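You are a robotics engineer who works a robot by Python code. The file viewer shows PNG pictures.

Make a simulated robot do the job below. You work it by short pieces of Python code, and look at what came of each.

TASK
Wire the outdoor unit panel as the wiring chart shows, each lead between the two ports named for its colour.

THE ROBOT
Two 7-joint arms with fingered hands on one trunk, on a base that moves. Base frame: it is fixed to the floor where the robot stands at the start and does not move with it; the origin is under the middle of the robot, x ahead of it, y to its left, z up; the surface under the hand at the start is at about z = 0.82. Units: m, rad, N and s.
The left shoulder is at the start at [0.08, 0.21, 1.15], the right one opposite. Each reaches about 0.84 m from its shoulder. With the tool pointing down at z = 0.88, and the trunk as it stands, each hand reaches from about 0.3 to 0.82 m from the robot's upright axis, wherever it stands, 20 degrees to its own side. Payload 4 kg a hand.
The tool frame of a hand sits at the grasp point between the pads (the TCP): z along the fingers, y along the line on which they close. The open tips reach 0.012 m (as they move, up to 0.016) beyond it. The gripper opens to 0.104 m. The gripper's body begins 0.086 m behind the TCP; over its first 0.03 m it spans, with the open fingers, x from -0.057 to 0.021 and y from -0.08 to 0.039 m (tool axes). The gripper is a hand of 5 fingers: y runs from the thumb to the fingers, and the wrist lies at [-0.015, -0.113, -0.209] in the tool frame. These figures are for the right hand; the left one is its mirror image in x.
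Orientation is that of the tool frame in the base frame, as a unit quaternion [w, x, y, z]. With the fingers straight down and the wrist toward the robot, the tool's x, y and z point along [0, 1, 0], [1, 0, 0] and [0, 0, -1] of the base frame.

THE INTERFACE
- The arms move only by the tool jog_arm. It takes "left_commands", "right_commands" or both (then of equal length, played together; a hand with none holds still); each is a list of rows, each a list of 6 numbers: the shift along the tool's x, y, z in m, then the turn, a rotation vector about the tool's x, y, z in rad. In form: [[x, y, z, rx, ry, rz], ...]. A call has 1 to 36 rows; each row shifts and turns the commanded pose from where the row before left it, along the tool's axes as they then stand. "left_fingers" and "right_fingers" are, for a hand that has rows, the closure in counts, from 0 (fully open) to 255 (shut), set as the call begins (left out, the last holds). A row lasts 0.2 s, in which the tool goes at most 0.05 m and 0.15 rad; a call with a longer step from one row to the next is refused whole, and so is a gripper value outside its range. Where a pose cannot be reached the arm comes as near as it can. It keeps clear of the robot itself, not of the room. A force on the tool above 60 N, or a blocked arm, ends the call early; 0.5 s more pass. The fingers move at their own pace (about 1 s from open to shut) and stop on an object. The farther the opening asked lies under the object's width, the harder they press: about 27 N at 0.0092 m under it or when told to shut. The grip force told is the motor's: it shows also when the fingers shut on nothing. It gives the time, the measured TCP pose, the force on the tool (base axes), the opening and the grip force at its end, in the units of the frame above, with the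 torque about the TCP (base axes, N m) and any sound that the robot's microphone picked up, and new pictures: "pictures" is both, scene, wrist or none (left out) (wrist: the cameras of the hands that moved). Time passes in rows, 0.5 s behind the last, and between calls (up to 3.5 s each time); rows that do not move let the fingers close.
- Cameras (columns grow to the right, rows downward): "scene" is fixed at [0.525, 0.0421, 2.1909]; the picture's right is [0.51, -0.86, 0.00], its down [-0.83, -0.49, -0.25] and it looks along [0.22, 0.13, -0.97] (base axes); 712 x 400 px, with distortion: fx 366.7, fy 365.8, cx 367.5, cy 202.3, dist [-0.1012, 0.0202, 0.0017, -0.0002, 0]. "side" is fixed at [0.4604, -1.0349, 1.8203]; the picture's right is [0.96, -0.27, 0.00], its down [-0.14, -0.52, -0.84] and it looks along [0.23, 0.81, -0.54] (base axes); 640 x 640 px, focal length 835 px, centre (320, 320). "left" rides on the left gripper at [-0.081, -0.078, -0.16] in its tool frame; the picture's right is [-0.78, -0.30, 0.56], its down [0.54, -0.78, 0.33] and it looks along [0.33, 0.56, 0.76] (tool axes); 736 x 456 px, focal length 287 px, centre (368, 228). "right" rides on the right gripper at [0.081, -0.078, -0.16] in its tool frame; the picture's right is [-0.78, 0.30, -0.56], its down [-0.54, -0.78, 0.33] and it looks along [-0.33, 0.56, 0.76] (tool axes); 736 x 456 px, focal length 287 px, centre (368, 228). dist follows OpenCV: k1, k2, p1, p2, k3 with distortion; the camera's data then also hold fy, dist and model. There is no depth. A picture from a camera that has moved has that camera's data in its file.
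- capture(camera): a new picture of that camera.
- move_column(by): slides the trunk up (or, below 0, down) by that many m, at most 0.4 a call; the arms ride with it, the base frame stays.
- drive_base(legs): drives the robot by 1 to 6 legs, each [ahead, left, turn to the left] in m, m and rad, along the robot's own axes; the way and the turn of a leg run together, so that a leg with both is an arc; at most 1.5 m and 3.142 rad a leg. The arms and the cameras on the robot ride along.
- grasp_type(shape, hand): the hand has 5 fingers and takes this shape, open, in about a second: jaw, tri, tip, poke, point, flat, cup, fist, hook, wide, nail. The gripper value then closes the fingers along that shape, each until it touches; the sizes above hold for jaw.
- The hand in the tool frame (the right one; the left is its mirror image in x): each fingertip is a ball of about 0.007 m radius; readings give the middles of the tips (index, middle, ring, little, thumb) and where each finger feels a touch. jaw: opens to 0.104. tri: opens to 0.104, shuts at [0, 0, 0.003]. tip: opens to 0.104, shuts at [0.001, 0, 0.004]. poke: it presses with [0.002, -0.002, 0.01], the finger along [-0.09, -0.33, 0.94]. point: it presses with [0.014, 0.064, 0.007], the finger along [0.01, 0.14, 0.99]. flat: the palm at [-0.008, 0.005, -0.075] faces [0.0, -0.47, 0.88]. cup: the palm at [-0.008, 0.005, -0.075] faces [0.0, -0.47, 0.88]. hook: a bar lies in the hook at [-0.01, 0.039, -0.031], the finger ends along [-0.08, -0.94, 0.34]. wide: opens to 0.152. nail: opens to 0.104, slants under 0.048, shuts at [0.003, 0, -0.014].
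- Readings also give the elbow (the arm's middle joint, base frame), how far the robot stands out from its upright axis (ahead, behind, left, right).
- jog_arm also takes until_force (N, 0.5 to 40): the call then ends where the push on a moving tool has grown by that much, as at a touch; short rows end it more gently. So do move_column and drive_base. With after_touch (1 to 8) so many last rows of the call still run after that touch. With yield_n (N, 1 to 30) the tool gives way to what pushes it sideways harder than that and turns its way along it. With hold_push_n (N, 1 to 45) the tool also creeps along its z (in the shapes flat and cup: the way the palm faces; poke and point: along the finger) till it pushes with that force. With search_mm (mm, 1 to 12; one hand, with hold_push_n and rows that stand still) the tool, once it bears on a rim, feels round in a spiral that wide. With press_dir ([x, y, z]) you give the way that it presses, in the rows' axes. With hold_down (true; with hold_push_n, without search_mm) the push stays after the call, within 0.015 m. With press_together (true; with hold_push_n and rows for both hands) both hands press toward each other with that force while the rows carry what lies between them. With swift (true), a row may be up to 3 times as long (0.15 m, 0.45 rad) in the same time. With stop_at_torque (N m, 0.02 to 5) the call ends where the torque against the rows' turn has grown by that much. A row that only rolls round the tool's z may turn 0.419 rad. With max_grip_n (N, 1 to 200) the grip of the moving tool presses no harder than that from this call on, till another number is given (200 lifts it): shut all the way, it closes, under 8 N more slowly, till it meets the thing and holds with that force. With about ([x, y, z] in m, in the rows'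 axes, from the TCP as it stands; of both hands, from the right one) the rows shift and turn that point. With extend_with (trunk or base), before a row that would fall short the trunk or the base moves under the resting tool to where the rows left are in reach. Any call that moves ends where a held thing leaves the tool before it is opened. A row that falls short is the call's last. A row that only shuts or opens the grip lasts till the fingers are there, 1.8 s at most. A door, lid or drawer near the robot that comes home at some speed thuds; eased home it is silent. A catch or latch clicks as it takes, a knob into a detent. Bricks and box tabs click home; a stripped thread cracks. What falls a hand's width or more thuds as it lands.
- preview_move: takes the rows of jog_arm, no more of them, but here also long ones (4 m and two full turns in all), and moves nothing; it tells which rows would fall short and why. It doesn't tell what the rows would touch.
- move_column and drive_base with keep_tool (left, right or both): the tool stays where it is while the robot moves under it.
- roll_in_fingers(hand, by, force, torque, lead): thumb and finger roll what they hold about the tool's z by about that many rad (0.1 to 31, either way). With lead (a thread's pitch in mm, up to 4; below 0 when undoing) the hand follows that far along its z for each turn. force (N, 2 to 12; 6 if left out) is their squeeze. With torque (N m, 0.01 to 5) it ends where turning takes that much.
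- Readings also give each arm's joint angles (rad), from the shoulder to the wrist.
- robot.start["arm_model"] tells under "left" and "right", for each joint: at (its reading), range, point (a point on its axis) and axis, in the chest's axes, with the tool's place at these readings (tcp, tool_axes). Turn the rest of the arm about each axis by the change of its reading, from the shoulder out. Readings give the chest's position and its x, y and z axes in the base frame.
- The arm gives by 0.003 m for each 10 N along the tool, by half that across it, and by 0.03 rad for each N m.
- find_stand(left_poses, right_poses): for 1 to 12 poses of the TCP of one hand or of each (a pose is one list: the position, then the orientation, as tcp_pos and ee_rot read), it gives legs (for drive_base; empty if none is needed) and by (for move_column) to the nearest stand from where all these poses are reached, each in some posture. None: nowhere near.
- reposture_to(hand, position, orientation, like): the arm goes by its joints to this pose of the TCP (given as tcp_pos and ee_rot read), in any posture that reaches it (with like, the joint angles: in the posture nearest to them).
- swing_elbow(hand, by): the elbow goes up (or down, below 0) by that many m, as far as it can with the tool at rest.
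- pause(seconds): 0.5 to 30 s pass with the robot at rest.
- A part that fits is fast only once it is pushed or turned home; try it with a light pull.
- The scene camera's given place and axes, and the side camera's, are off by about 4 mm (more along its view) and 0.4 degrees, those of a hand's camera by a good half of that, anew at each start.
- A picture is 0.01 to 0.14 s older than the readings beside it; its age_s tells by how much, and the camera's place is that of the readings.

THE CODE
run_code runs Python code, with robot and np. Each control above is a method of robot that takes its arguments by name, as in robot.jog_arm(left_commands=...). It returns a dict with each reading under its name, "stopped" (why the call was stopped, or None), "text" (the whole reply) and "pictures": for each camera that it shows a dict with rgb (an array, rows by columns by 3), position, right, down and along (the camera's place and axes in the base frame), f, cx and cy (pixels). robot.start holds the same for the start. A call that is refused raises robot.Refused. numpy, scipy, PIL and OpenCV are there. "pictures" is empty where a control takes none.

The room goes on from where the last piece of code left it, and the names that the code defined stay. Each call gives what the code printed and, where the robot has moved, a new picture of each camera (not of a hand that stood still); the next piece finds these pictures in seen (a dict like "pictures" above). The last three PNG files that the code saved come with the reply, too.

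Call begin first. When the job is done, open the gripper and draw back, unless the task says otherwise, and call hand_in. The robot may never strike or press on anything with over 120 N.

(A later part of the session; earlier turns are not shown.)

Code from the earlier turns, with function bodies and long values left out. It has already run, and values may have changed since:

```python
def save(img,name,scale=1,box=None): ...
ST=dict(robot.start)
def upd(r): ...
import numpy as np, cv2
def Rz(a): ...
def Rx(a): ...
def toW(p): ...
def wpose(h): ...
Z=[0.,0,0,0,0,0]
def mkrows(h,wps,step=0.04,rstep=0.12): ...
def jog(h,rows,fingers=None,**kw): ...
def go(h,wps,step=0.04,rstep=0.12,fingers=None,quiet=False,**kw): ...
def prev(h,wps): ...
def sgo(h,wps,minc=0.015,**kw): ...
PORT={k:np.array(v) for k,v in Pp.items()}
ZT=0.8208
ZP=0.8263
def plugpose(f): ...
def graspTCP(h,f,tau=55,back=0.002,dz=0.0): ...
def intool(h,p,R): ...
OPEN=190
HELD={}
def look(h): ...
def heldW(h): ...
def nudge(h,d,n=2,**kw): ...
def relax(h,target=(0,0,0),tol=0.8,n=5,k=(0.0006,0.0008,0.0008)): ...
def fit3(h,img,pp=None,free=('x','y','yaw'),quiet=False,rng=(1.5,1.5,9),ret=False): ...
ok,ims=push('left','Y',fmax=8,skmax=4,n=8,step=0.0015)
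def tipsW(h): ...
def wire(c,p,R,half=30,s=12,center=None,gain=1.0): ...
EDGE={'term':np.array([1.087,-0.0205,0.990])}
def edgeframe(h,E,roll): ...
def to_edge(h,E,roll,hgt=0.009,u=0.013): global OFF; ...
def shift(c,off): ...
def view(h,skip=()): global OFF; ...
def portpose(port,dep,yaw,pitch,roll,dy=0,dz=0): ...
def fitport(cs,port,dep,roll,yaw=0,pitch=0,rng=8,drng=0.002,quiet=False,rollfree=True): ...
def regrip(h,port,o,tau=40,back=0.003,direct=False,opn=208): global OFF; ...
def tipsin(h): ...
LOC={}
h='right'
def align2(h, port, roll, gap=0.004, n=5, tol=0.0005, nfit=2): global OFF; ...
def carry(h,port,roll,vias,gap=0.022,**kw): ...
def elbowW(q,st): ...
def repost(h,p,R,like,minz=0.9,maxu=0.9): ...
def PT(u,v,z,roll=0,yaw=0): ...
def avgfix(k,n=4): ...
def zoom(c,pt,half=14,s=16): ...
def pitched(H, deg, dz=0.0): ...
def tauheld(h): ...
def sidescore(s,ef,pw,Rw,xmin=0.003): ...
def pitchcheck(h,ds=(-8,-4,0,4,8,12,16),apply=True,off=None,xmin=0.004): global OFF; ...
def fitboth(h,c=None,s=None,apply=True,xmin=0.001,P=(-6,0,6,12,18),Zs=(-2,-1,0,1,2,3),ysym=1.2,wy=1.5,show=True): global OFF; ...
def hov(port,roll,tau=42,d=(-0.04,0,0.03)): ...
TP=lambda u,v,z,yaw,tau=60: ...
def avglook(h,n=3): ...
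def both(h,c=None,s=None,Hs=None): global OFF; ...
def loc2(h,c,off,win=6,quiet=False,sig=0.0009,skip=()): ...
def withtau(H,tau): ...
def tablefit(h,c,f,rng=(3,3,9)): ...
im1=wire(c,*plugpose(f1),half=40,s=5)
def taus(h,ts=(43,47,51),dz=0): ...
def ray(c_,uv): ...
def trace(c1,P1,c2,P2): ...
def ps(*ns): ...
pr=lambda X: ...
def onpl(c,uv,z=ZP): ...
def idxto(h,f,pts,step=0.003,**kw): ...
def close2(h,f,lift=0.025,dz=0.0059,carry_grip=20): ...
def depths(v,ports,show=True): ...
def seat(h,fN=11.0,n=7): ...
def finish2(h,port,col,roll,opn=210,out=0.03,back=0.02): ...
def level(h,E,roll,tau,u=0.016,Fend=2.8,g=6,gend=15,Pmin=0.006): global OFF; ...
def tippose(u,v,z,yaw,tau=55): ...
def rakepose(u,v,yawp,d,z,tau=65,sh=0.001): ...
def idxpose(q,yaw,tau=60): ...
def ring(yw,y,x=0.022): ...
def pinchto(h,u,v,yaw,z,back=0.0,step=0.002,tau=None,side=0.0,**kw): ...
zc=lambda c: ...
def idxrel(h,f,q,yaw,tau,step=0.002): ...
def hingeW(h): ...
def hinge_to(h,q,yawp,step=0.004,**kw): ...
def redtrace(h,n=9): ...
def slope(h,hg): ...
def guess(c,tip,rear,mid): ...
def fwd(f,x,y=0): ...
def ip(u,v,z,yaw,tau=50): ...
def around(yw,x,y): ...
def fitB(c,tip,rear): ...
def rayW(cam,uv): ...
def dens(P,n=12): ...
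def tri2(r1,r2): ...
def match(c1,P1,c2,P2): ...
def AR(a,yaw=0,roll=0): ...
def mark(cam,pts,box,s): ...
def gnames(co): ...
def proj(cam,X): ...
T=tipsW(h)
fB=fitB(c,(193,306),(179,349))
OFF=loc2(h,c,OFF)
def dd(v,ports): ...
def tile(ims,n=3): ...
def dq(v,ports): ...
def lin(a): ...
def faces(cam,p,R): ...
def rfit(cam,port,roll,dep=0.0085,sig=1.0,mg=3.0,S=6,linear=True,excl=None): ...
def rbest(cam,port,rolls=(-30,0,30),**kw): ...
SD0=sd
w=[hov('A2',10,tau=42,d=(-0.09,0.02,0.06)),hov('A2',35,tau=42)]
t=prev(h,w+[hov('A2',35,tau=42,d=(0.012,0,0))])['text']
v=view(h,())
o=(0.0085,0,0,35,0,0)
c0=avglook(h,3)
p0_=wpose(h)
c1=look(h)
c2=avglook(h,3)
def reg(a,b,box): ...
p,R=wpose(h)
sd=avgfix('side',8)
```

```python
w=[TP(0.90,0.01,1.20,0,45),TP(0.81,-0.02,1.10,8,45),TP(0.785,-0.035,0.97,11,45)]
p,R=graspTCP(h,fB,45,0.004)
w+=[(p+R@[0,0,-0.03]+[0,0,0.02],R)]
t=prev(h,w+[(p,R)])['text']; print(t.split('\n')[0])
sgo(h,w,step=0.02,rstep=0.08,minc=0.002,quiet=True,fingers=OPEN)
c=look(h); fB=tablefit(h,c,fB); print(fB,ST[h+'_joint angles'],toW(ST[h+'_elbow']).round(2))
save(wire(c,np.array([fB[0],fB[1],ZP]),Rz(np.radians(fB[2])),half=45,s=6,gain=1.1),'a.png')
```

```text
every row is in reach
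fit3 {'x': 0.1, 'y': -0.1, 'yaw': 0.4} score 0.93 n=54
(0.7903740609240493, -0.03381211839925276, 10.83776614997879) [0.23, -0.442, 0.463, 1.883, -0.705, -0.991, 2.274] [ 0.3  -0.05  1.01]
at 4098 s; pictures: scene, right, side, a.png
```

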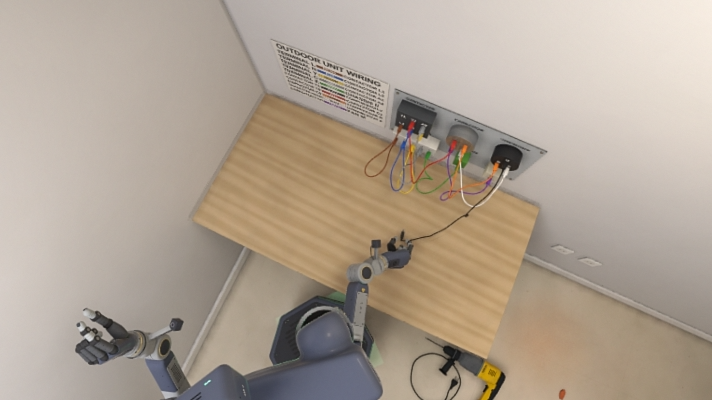

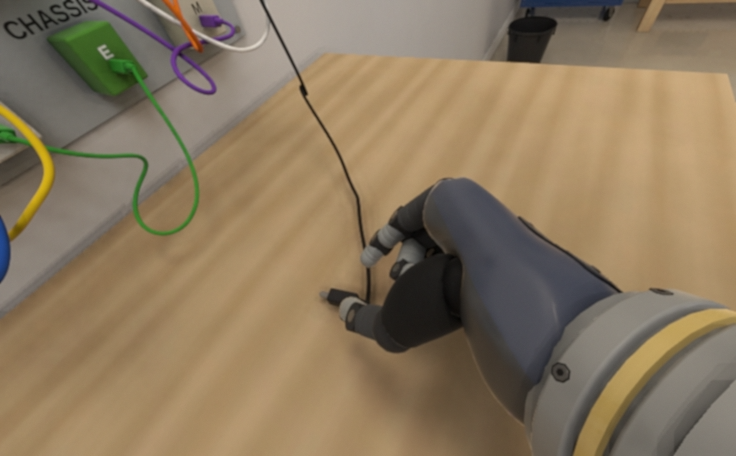

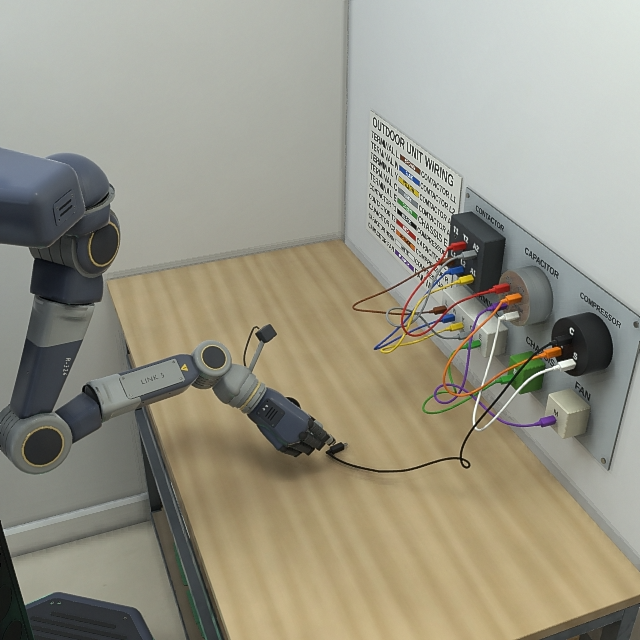

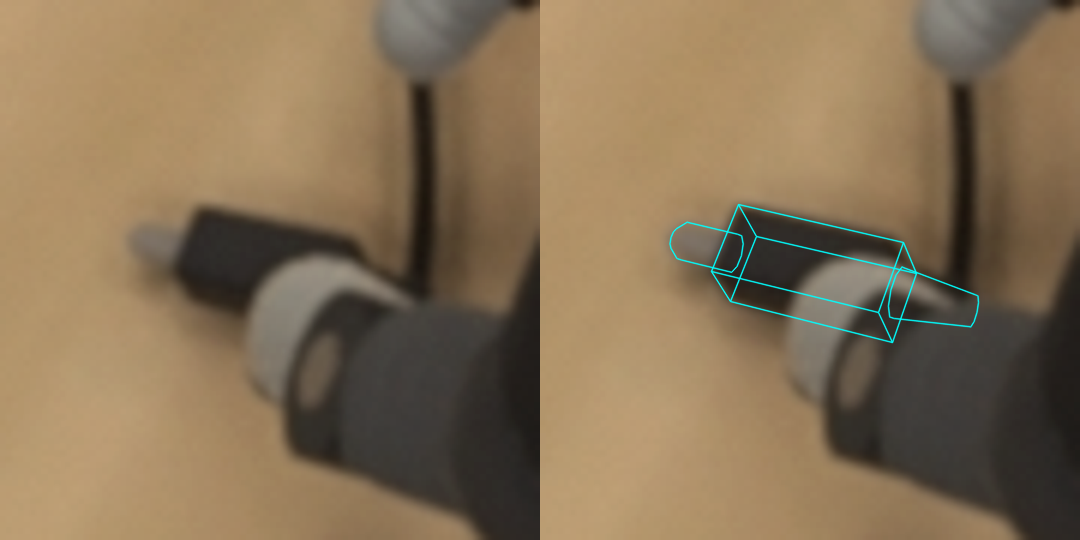

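```python
def rolled(f,p,R,rho):
    Q=Rz(np.radians(f[2])); M=Q@Rx(np.radians(rho))@Q.T; c0=np.array([f[0],f[1],ZP]); return c0+M@(p-c0),M@R
p,R=graspTCP(h,fB,45,0.0045); p=p+R@[0,0.0008,0]; pg,Rg=rolled(fB,p,R,3.0)
sgo(h,[(pg+[0,0,0.028],Rg)],minc=0.002,quiet=True,fingers=OPEN)
go(h,[(pg+[0,0,0.008],Rg)],step=0.008,quiet=True,fingers=212)
r=jog(h,mkrows(h,[(pg+[0,0,-0.004],Rg)],0.001),until_force=2.5,fingers=212)
for k in range(12):
    F=toW(upd(robot.pause(seconds=0.6))[h+'_mean force']); print('%.1f %.1fN'%((wpose(h)[0][2]-pg[2])*1000,F[2]),((tipsW(h)[[0,4],2]-ZT)*1000).round(1),[i for i,t in enumerate(ST.get(h+'_touch') or []) if t])
    if F[2]>2.0: break
    nudge(h,[0,0,-0.0007],2)
c=look(h); fB=tablefit(h,c,fB); print(fB); RB=Rz(np.radians(fB[2]))
print('tips in B',((tipsW(h)-[fB[0],fB[1],ZT])@RB*1000).round(1)[[0,4]],toW(ST[h+'_mean force']).round(1))
save(c['rgb'],'a.png',6,(290,220,450,350))
```

```text
2.4 1.6N [ 7.7 10.2] [0]
2.4 1.4N [ 8.7 10.2] [0]
1.9 1.4N [8.2 9.7] [0]
0.4 2.0N [7.  8.1] [0]
2.0 3.3N [9.3 9.7] [0]
fit3 {'x': 0.1, 'y': 0.2, 'yaw': -1.0} score 0.84 n=64
(0.7905874738895946, -0.034755351700950655, 13.752817308711805)
tips in B [[ -4.1 -13.4   9.2]
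 [ -2.7  17.9   9.6]] [-0.7  0.9  3.2]
at 4108 s; pictures: scene, right, side, a.png
```

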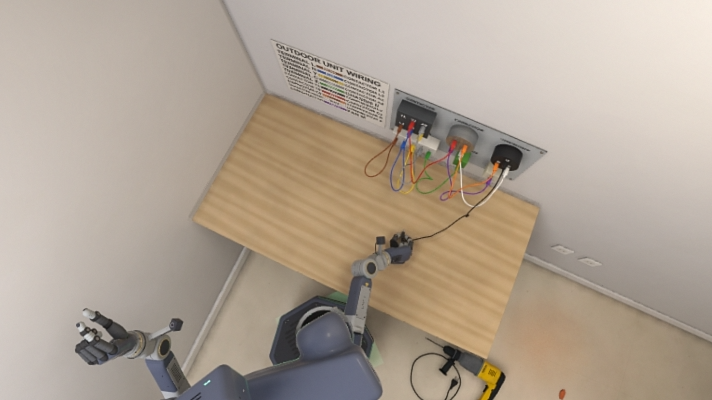

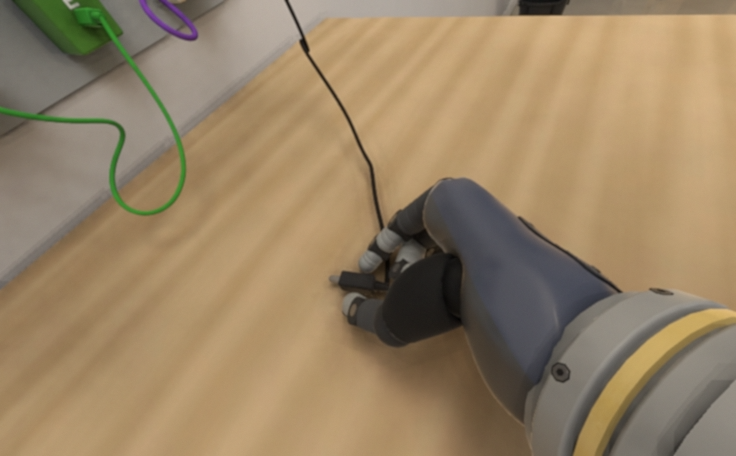

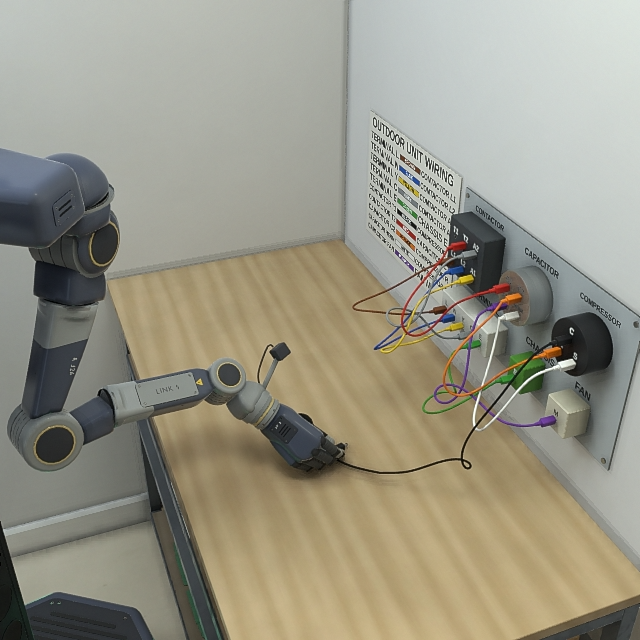

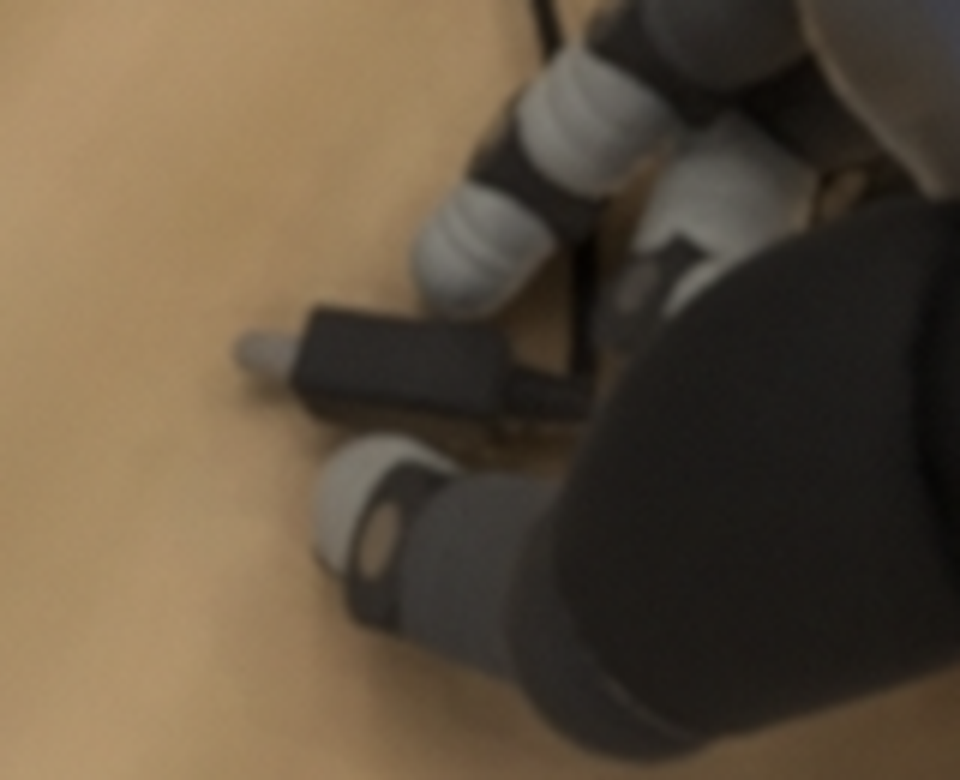

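```python
HELD[h]=intool(h,*plugpose(fB)); print(tipsin(h))
def route(): return [PT(0.79,-0.035,0.90,0,13),PT(0.795,-0.035,0.99,0,13),PT(0.815,-0.025,1.10,5,10),PT(0.88,-0.015,1.19,15,3),PT(0.97,0.0,1.195,32,0),PT(1.025,0.008,1.175,45,0)]
w=route()+[PT(1.09,0.028,1.16,45,0),PT(1.0,0.03,1.19,10,0),PT(1.0,0.11,1.16,-18,0),PT(1.088,0.122,1.1185,-18,0)]
print(prev(h,w)['text'].split('\n')[0])
ps('to_edge'); ps('edgeframe')
```

```text
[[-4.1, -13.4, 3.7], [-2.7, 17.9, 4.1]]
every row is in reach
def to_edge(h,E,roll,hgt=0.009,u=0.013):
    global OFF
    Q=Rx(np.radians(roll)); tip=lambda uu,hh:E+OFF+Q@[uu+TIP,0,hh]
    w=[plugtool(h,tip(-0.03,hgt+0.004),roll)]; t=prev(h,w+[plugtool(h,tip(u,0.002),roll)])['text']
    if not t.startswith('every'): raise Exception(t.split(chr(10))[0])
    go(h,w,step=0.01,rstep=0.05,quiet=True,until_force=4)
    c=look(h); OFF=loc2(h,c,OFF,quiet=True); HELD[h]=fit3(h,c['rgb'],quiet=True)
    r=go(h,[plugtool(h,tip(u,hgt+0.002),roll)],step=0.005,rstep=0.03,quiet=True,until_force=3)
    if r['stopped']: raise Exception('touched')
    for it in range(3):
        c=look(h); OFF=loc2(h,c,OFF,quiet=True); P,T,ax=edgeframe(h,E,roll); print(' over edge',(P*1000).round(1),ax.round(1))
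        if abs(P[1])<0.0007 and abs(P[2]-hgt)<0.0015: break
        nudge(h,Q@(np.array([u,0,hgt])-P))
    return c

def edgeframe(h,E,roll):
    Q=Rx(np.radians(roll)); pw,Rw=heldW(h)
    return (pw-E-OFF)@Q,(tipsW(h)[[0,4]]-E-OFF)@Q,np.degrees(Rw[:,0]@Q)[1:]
at 4108 s; pictures: scene, side
```

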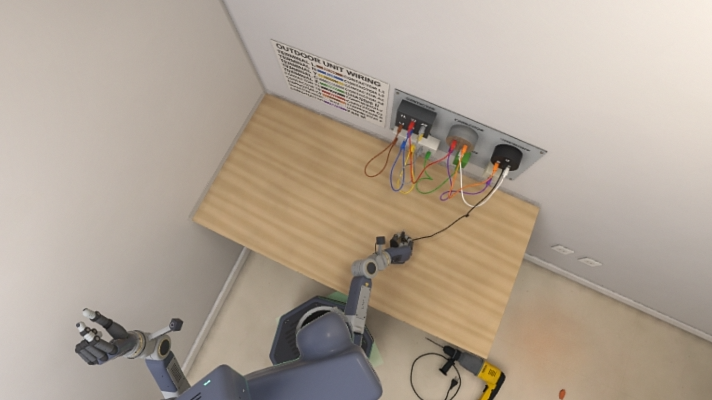

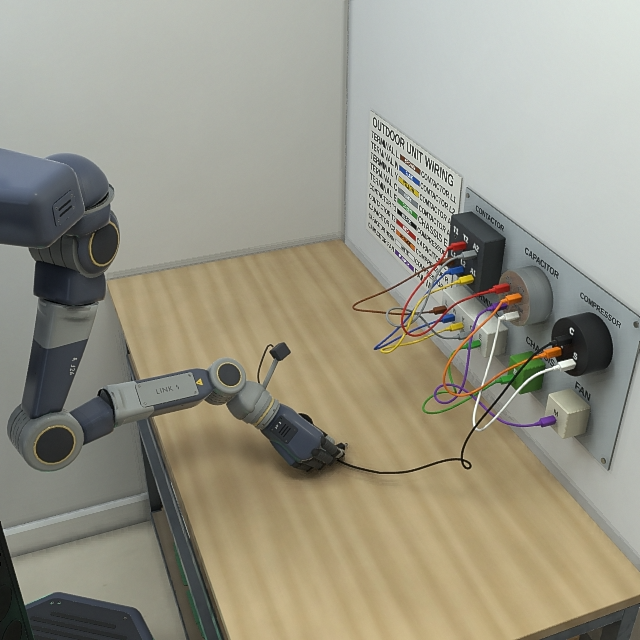

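```python
print(OFF)
im0=close2(h,fB,lift=0.012,carry_grip=14); H0=HELD[h]; W0=ST[h+'_gripper_width']
w=route()
sgo(h,w[:3],step=0.025,rstep=0.08,minc=0.002,quiet=True)
c=look(h); sd=avgfix('side',1)
im1=fitboth(h,c=c,s=sd,apply=True,P=(-6,0,6),Zs=(-2,-1,0,1),xmin=0.004); T=np.array(tipsin(h)); print(T,W0,ST[h+'_gripper_width'],ST[h+'_joint angles'])
save(im0,'b.png'); save(im1,'a.png')
ok=T[:,2].mean()<5.2
if ok:
    sgo(h,route()[3:],step=0.025,rstep=0.1,minc=0.005,quiet=True); print(ST[h+'_joint angles'],ST[h+'_gripper_width'])
    E=EDGE['con']; Q=Rx(np.radians(45))
    to_edge(h,E,45); print(tipsin(h),ST[h+'_gripper_width'],OFF)
    # rest the plug on the edge before easing the squeeze
    log=[]
    for i in range(8):
        P,T_,ax=edgeframe(h,E,45); F=toW(upd(robot.pause(seconds=0.5))[h+'_mean force'])@Q; log.append('%.1f/%.1f/%.1fN'%(P[1]*1000,P[2]*1000,F[2]))
        if F[2]>1.2: break
        nudge(h,Q@[0,-0.5*P[1],-0.0012],2)
    print(log,ST[h+'_gripper_width'])
```

```text
[-0.002  -0.0016  0.001 ]
fit3 {'x': 1.0, 'y': -0.6, 'yaw': 3.4} score 0.89 n=51
fit3 {'x': 0.1, 'y': -0.0, 'yaw': 0.0} score 0.88 n=52
fit3 {'x': -0.2, 'y': 0.5, 'yaw': -2.3} score 0.89 n=51
e -0.5 F [ 0.  -0.7  3. ] g 6 tips in plug frame mm [[-3.0, -10.2, 3.6], [-3.2, 11.7, 4.6]]
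NO PORTS []
Traceback (most recent call last):
  File "code464", line 6, in <module>
    im1=fitboth(h,c=c,s=sd,apply=True,P=(-6,0,6),Zs=(-2,-1,0,1),xmin=0.004); T=np.array(tipsin(h)); print(T,W0,ST[h+'_gripper_width'],ST[h+'_joint angles'])
KeyError: 'pose'
at 4116 s; pictures: scene, right, side
```

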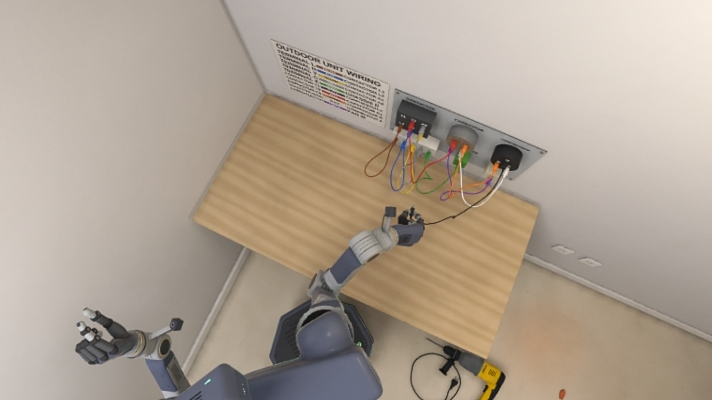

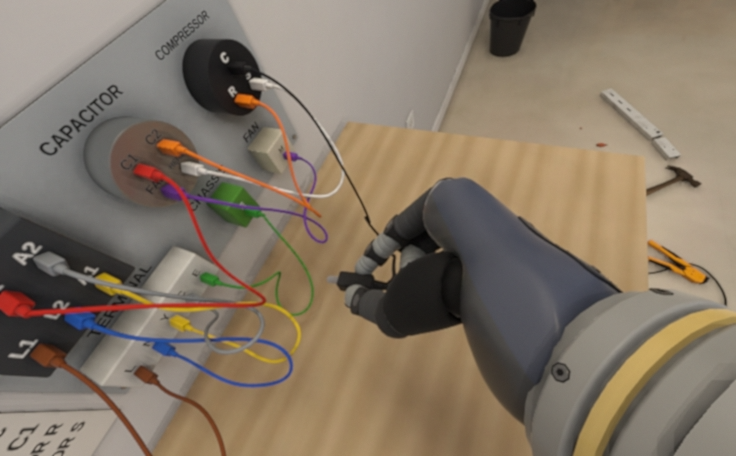

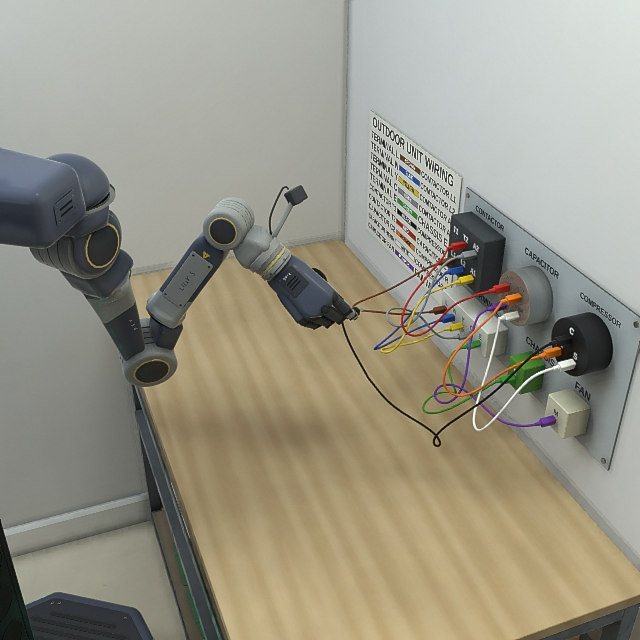

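```python
c=avglook(h,1); sd=avgfix('side',1)
im1=fitboth(h,c=c,s=sd,apply=True,P=(-6,0,6),Zs=(-2,-1,0,1),xmin=0.004); T=np.array(tipsin(h)); print(T,W0,ST[h+'_gripper_width'],ST[h+'_gripper_force'],ST[h+'_joint angles'])
save(im0,'b.png'); save(im1,'a.png')
ok=T[:,2].mean()<5.2
def rest_on_edge():
    E=EDGE['con']; Q=Rx(np.radians(45))
    to_edge(h,E,45); print(tipsin(h),ST[h+'_gripper_width'],OFF)
    log=[]
    for i in range(8):
        P,T_,ax=edgeframe(h,E,45); F=toW(upd(robot.pause(seconds=0.5))[h+'_mean force'])@Q; log.append('%.1f/%.1f/%.1fN'%(P[1]*1000,P[2]*1000,F[2]))
        if F[2]>1.2: break
        nudge(h,Q@[0,-0.5*P[1],-0.0012],2)
    print(log,ST[h+'_gripper_width'])
if ok:
    sgo(h,route()[3:],step=0.025,rstep=0.1,minc=0.005,quiet=True); print(ST[h+'_joint angles'],ST[h+'_gripper_width'])
    rest_on_edge()
```

```text
NO PORTS []
  start 0 1 cost -224.1 tau 44.7 [[-3.3, -10.8, 2.1], [-2.9, 10.8, 2.9]] tip [16.6 -2.2 23.2]
  start 6 0 cost -223.4 tau 46.5 [[-3.1, -10.8, 2.0], [-2.9, 10.7, 3.4]] tip [17.  -2.  22.8]
  start 6 1 cost -223.6 tau 45.9 [[-3.2, -10.8, 2.0], [-2.9, 10.7, 3.3]] tip [16.9 -2.1 22.9]
[[ -3.3 -10.8   2.1]
 [ -2.9  10.8   2.9]] 0.0074 0.0057 6.3 [0.314, 0.459, 0.712, 2.231, -0.663, -1.655, 1.262]
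[0.621, 1.36, 0.885, 1.232, -0.759, -1.669, 1.618] 0.0086
 over edge [14.   0.4 11.4] [ 0.1 -0.4]
 over edge [13.1  0.2  9.2] [ 0.1 -0.4]
[[-3.2, -11.1, 2.3], [-3.1, 11.1, 4.4]] 0.0086 [-0.0028 -0.0031  0.001 ]
['0.2/9.2/-0.2N', '0.5/8.0/1.9N'] 0.008
at 4129 s; pictures: scene, right, side, b.png, a.png
```

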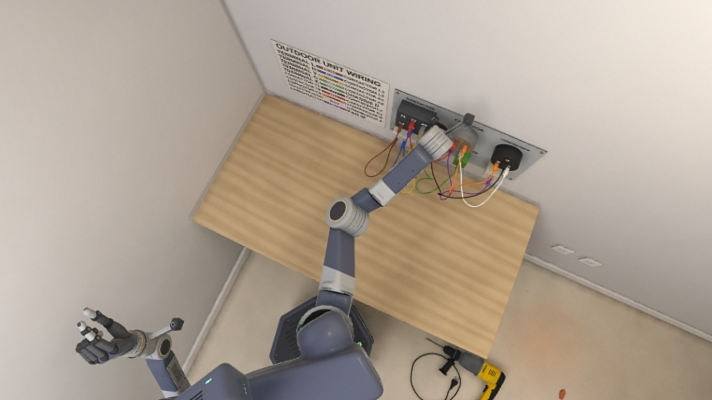

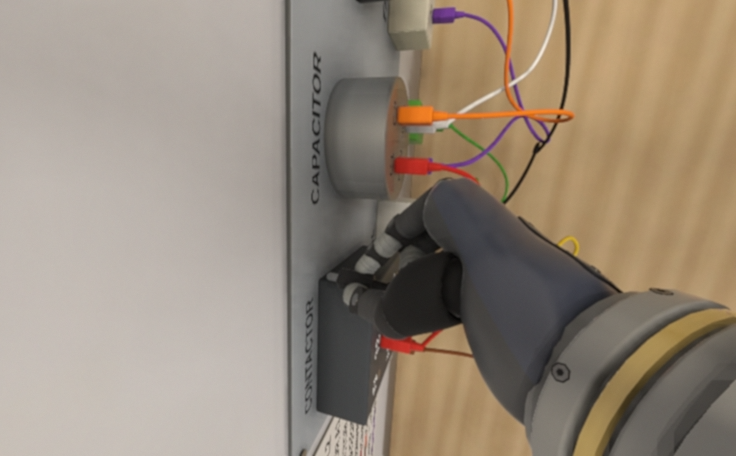

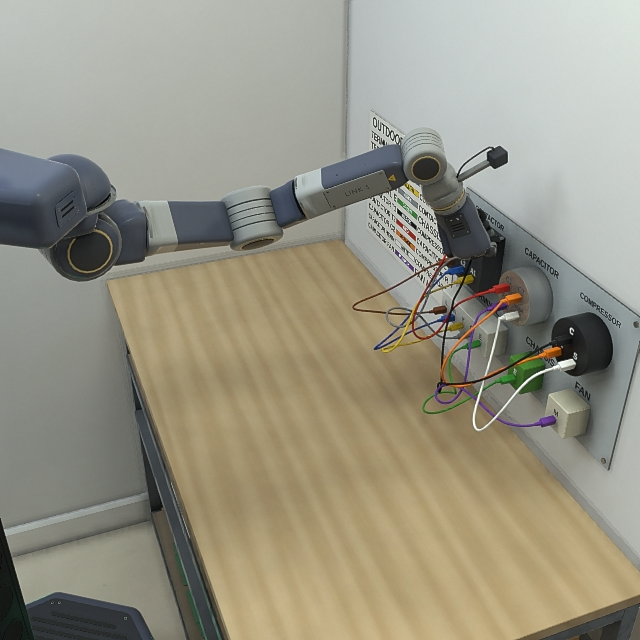

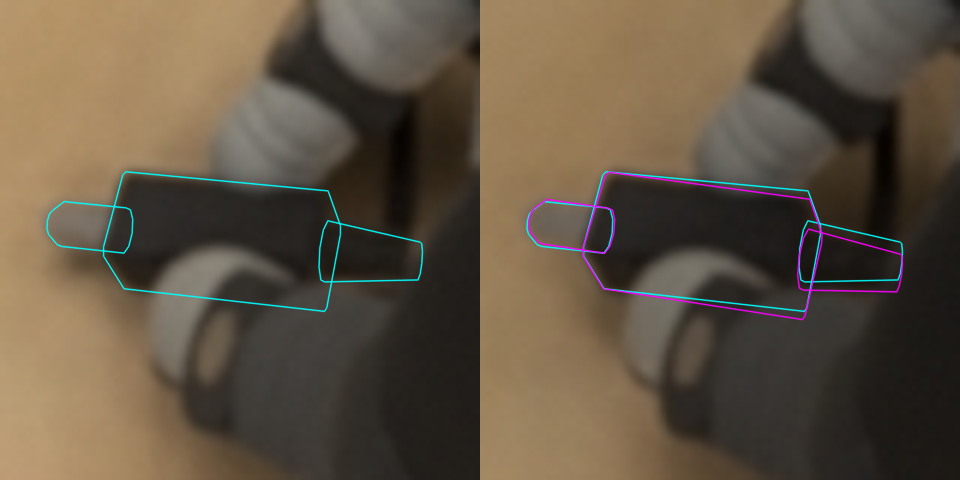

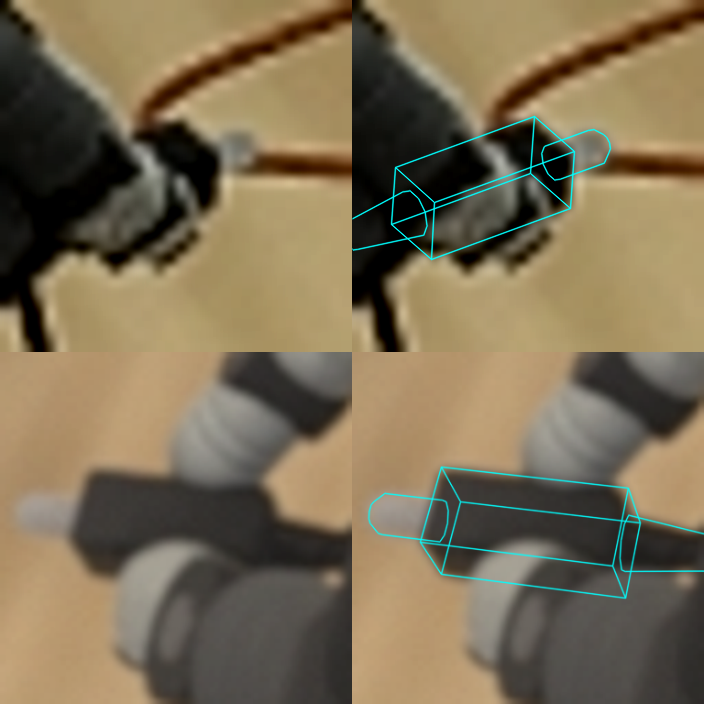

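```python
E=EDGE['con']; Q=Rx(np.radians(45)); Pend=0.0052; log=[]
jog(h,[Z]*2,fingers=255,max_grip_n=2.5)
for i in range(16):
    F=toW(upd(robot.pause(seconds=0.5))[h+'_mean force'])@Q; P,T_,ax=edgeframe(h,E,45); log.append('%.1f/%.1f/%.1fN'%(P[1]*1000,P[2]*1000,F[2]))
    if P[2]<Pend+0.0003: break
    if F[2]>7.5 or np.hypot(F[0],F[1])>3: print('force'); break
    nudge(h,Q@[0,0,-0.001 if F[2]<4.8 else -0.0004],3)
print(log,ST[h+'_gripper_width'])
sl=0.0083-P[2]
jog(h,[Z]*2,fingers=255,max_grip_n=8); nudge(h,Q@[0,0,0.004],3); jog(h,[Z]*3,fingers=255,max_grip_n=15)
nudge(h,Q@[0,0,0.008],3); nudge(h,[-0.05,0,0],8)
pp,Rp_=HELD[h]; HELD[h]=(pp+Rp_[:,2]*sl,Rp_)
c=look(h); HELD[h]=fit3(h,c['rgb']); print(tipsin(h),ST[h+'_gripper_force'],ST[h+'_gripper_width'])
save(wire(c,*heldW(h),half=32,s=7,gain=1.3),'b.png')
sgo(h,[PT(1.0,0.01,1.19,20,0),PT(0.93,0.0,1.19,5,0)],step=0.015,rstep=0.08,minc=0.005,quiet=True)
save(fitboth(h,apply=False,P=(-6,0,6,12),Zs=(-2,-1,0,1,2),xmin=0.004),'a.png')
```

```text
['-0.4/8.4/2.8N', '1.5/7.4/3.4N', '1.5/6.8/3.6N', '1.9/6.4/3.5N', '1.7/5.3/3.3N'] 0.0064
fit3 {'x': -1.3, 'y': 0.4, 'yaw': -0.4} score 0.86 n=56
[[-2.5, -11.3, -1.3], [-3.3, 10.1, 0.3]] 7.0 0.0073
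  start 0 -1 cost -226.1 tau 45.6 [[-3.3, -10.2, -0.1], [-3.3, 11.3, 1.0]] tip [18.2 -1.3 21.2]
  start 6 -2 cost -226.0 tau 46.4 [[-3.4, -10.1, 0.2], [-3.3, 11.4, 1.2]] tip [18.3 -1.4 21.1]
  start -6 0 cost -224.0 tau 42.9 [[-3.3, -10.1, -0.6], [-3.1, 11.4, 0.3]] tip [17.6 -1.5 21.5]
at 4147 s; pictures: scene, right, side, b.png, a.png
```

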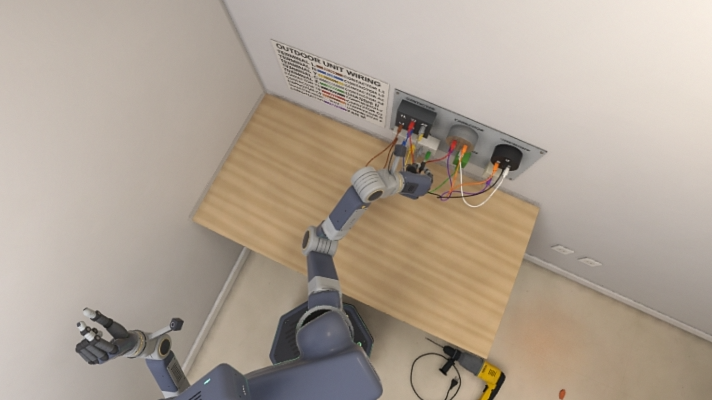

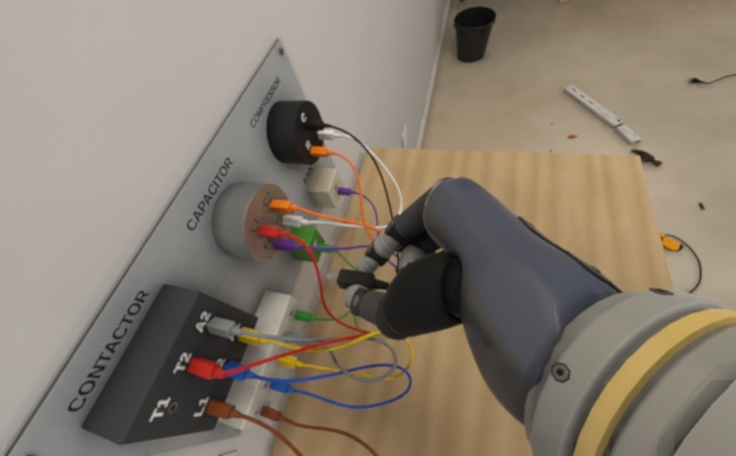

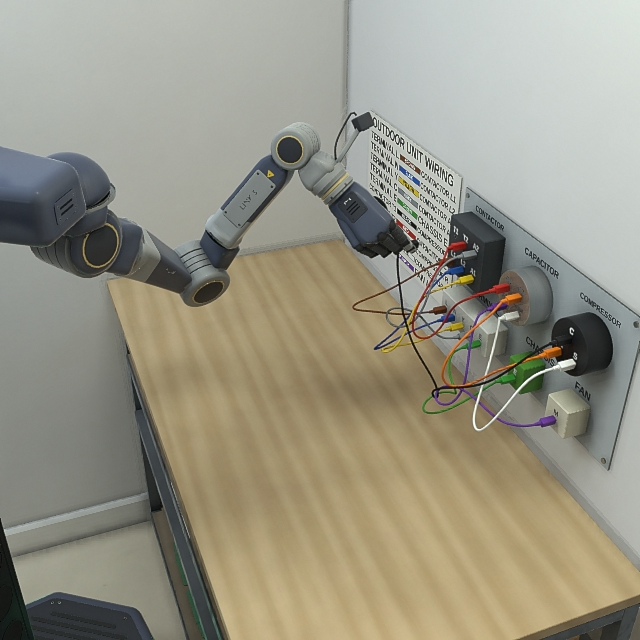

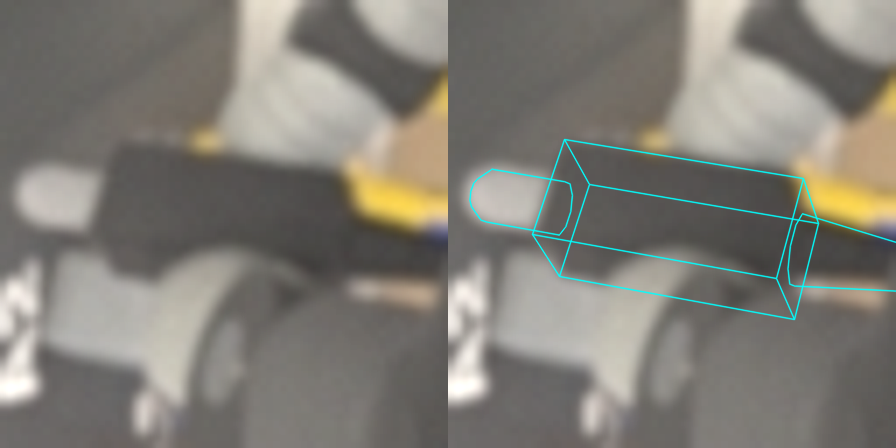

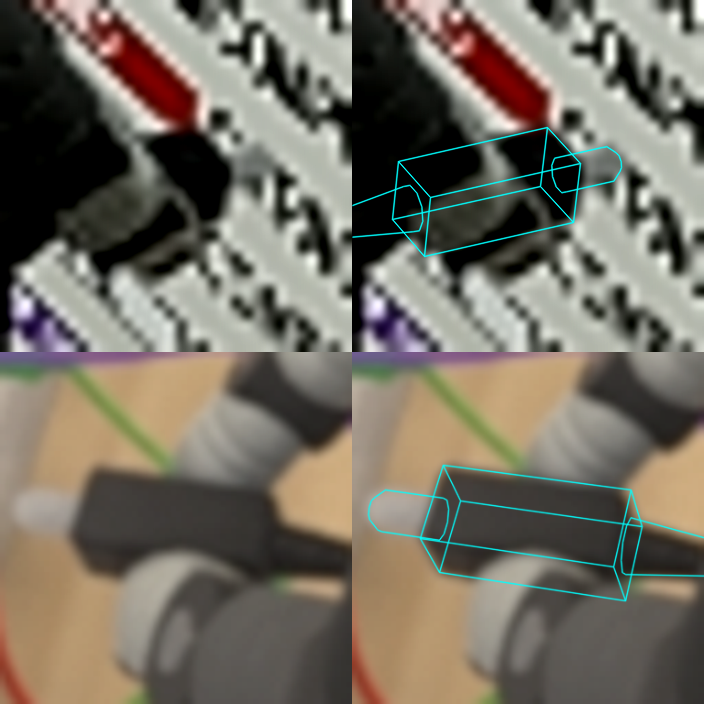

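```python
fitboth(h,apply=True,P=(0,6),Zs=(-2,-1,0),xmin=0.004); HB=HELD[h]
jog(h,[Z]*2,fingers=255,max_grip_n=12)
carry(h,'T1',-18,[((0.96,0.07,1.185),-8,0),((1.01,0.125,1.15),-18,0)],gap=0.024)
c=avglook(h,3); OFF=loc2(h,c,OFF); print(OFF,toW(ST[h+'_mean force']).round(1))
save(both(h,c=c),'a.png')
save(wire(shift(c,OFF),heldW(h)[0]-OFF,heldW(h)[1],half=60,s=5,gain=1.2,center=PORT['T1']-[0.018,0,0]),'b.png')
```

```text
start 0 -1 cost -225.9 tau 46.0 [[-3.4, -10.1, 0.1], [-3.4, 11.3, 1.0]] tip [18.3 -1.4 21.2]
  start 6 -2 cost -226.5 tau 46.9 [[-3.5, -10.1, 0.4], [-3.3, 11.4, 1.1]] tip [18.4 -1.4 21.1]
  start 0 0 cost -225.8 tau 44.4 [[-3.3, -10.2, -0.4], [-3.4, 11.3, 0.8]] tip [18.  -1.3 21.4]
 q [0.374, 1.063, 0.312, 0.826, -1.435, -1.491, 2.042] elbow [0.62 0.19 1.12]
off [-2.3 -1.6  1.8] sd [0.3 0.5 0.5] rot [ 0.24 -0.03 -0.03] A2:0.96/0.0 L1:0.97/0.1 L2:0.96/0.1 T1:0.97/0.1 T2:0.97/0.2
[-0.0023 -0.0016  0.0018] [-0.4 -0.2 -0.1]
at 4154 s; pictures: scene, right, side, a.png, b.png
```

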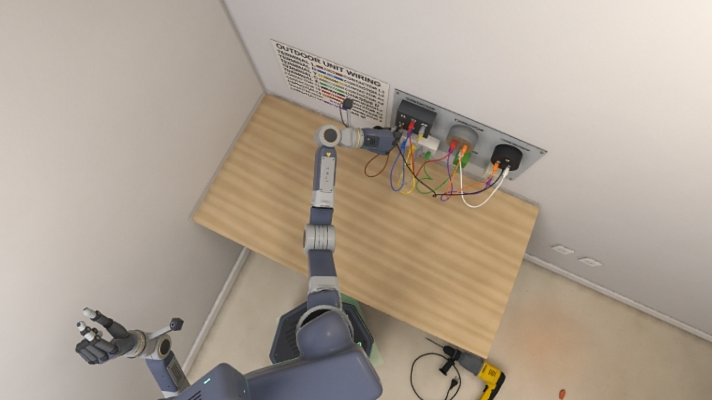

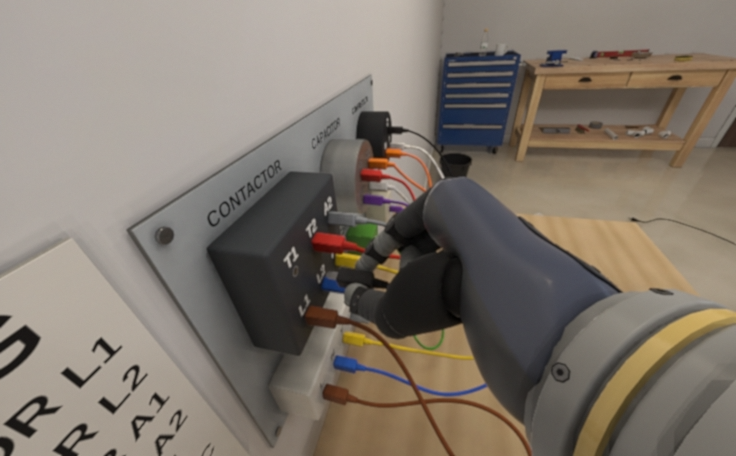

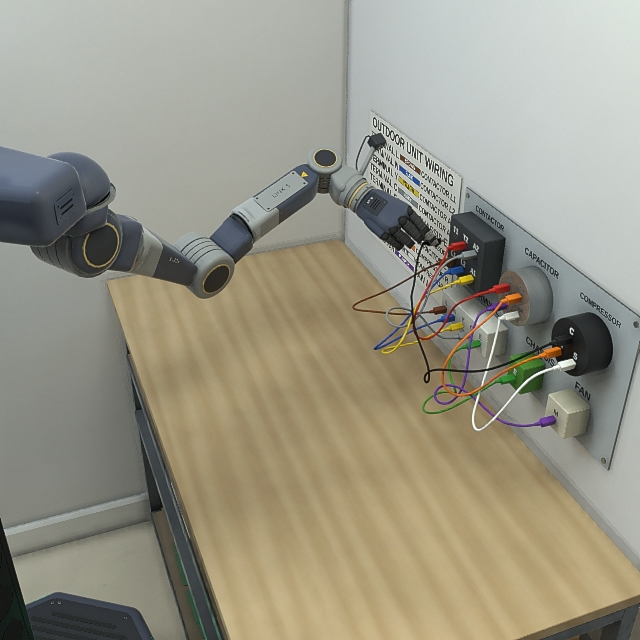

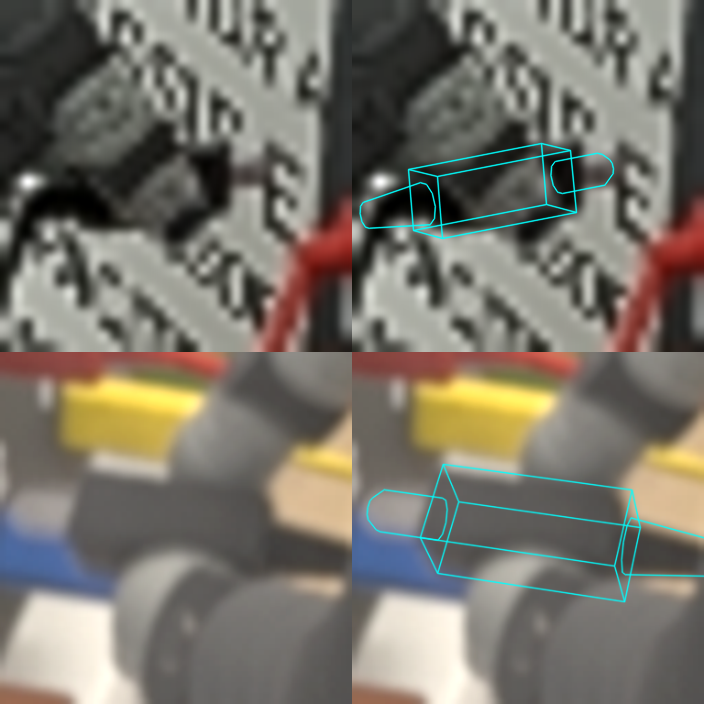

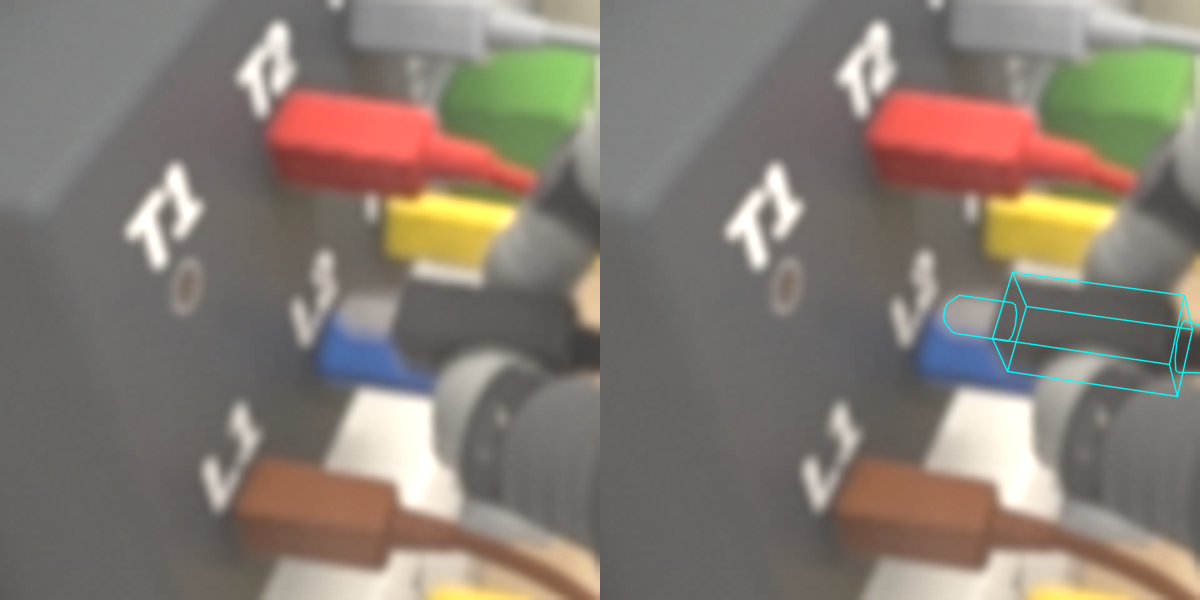

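```python
save(fitboth(h,apply=True,P=(-6,0,6),Zs=(-1,0,1),xmin=0.004),'c.png')
save(align2(h,'T1',-18),'b.png')
save(both(h),'a.png')
```

```text
start 0 -1 cost -222.0 tau 48.5 [[-3.0, -9.2, 1.7], [-3.1, 13.6, 3.5]] tip [19.2  0.2 22. ]
  start 6 -1 cost -223.7 tau 48.7 [[-3.1, -9.2, 1.6], [-3.0, 13.7, 3.6]] tip [19.3  0.  22. ]
  start 0 0 cost -222.6 tau 49.4 [[-2.7, -9.5, 2.1], [-3.4, 13.4, 3.4]] tip [19.3  0.5 21.9]
off [-2.5 -1.8  1.7] sd [0.3 0.5 0.5] rot [ 0.11 -0.04 -0.01] A2:0.96/0.1 L1:0.97/0.1 L2:0.96/0.0 T1:0.97/0.0 T2:0.97/0.2
 fits differ by 0.2 deg, moved 0.1 deg [[-3.4, -10.1, 1.2], [-2.5, 13.1, 3.6]]
 align [-3.6 -0.   0.5] ang 0.2
 align [-4.  -0.2 -0.5] ang 0.2
at 4162 s; pictures: scene, right, side, c.png, b.png, a.png
```

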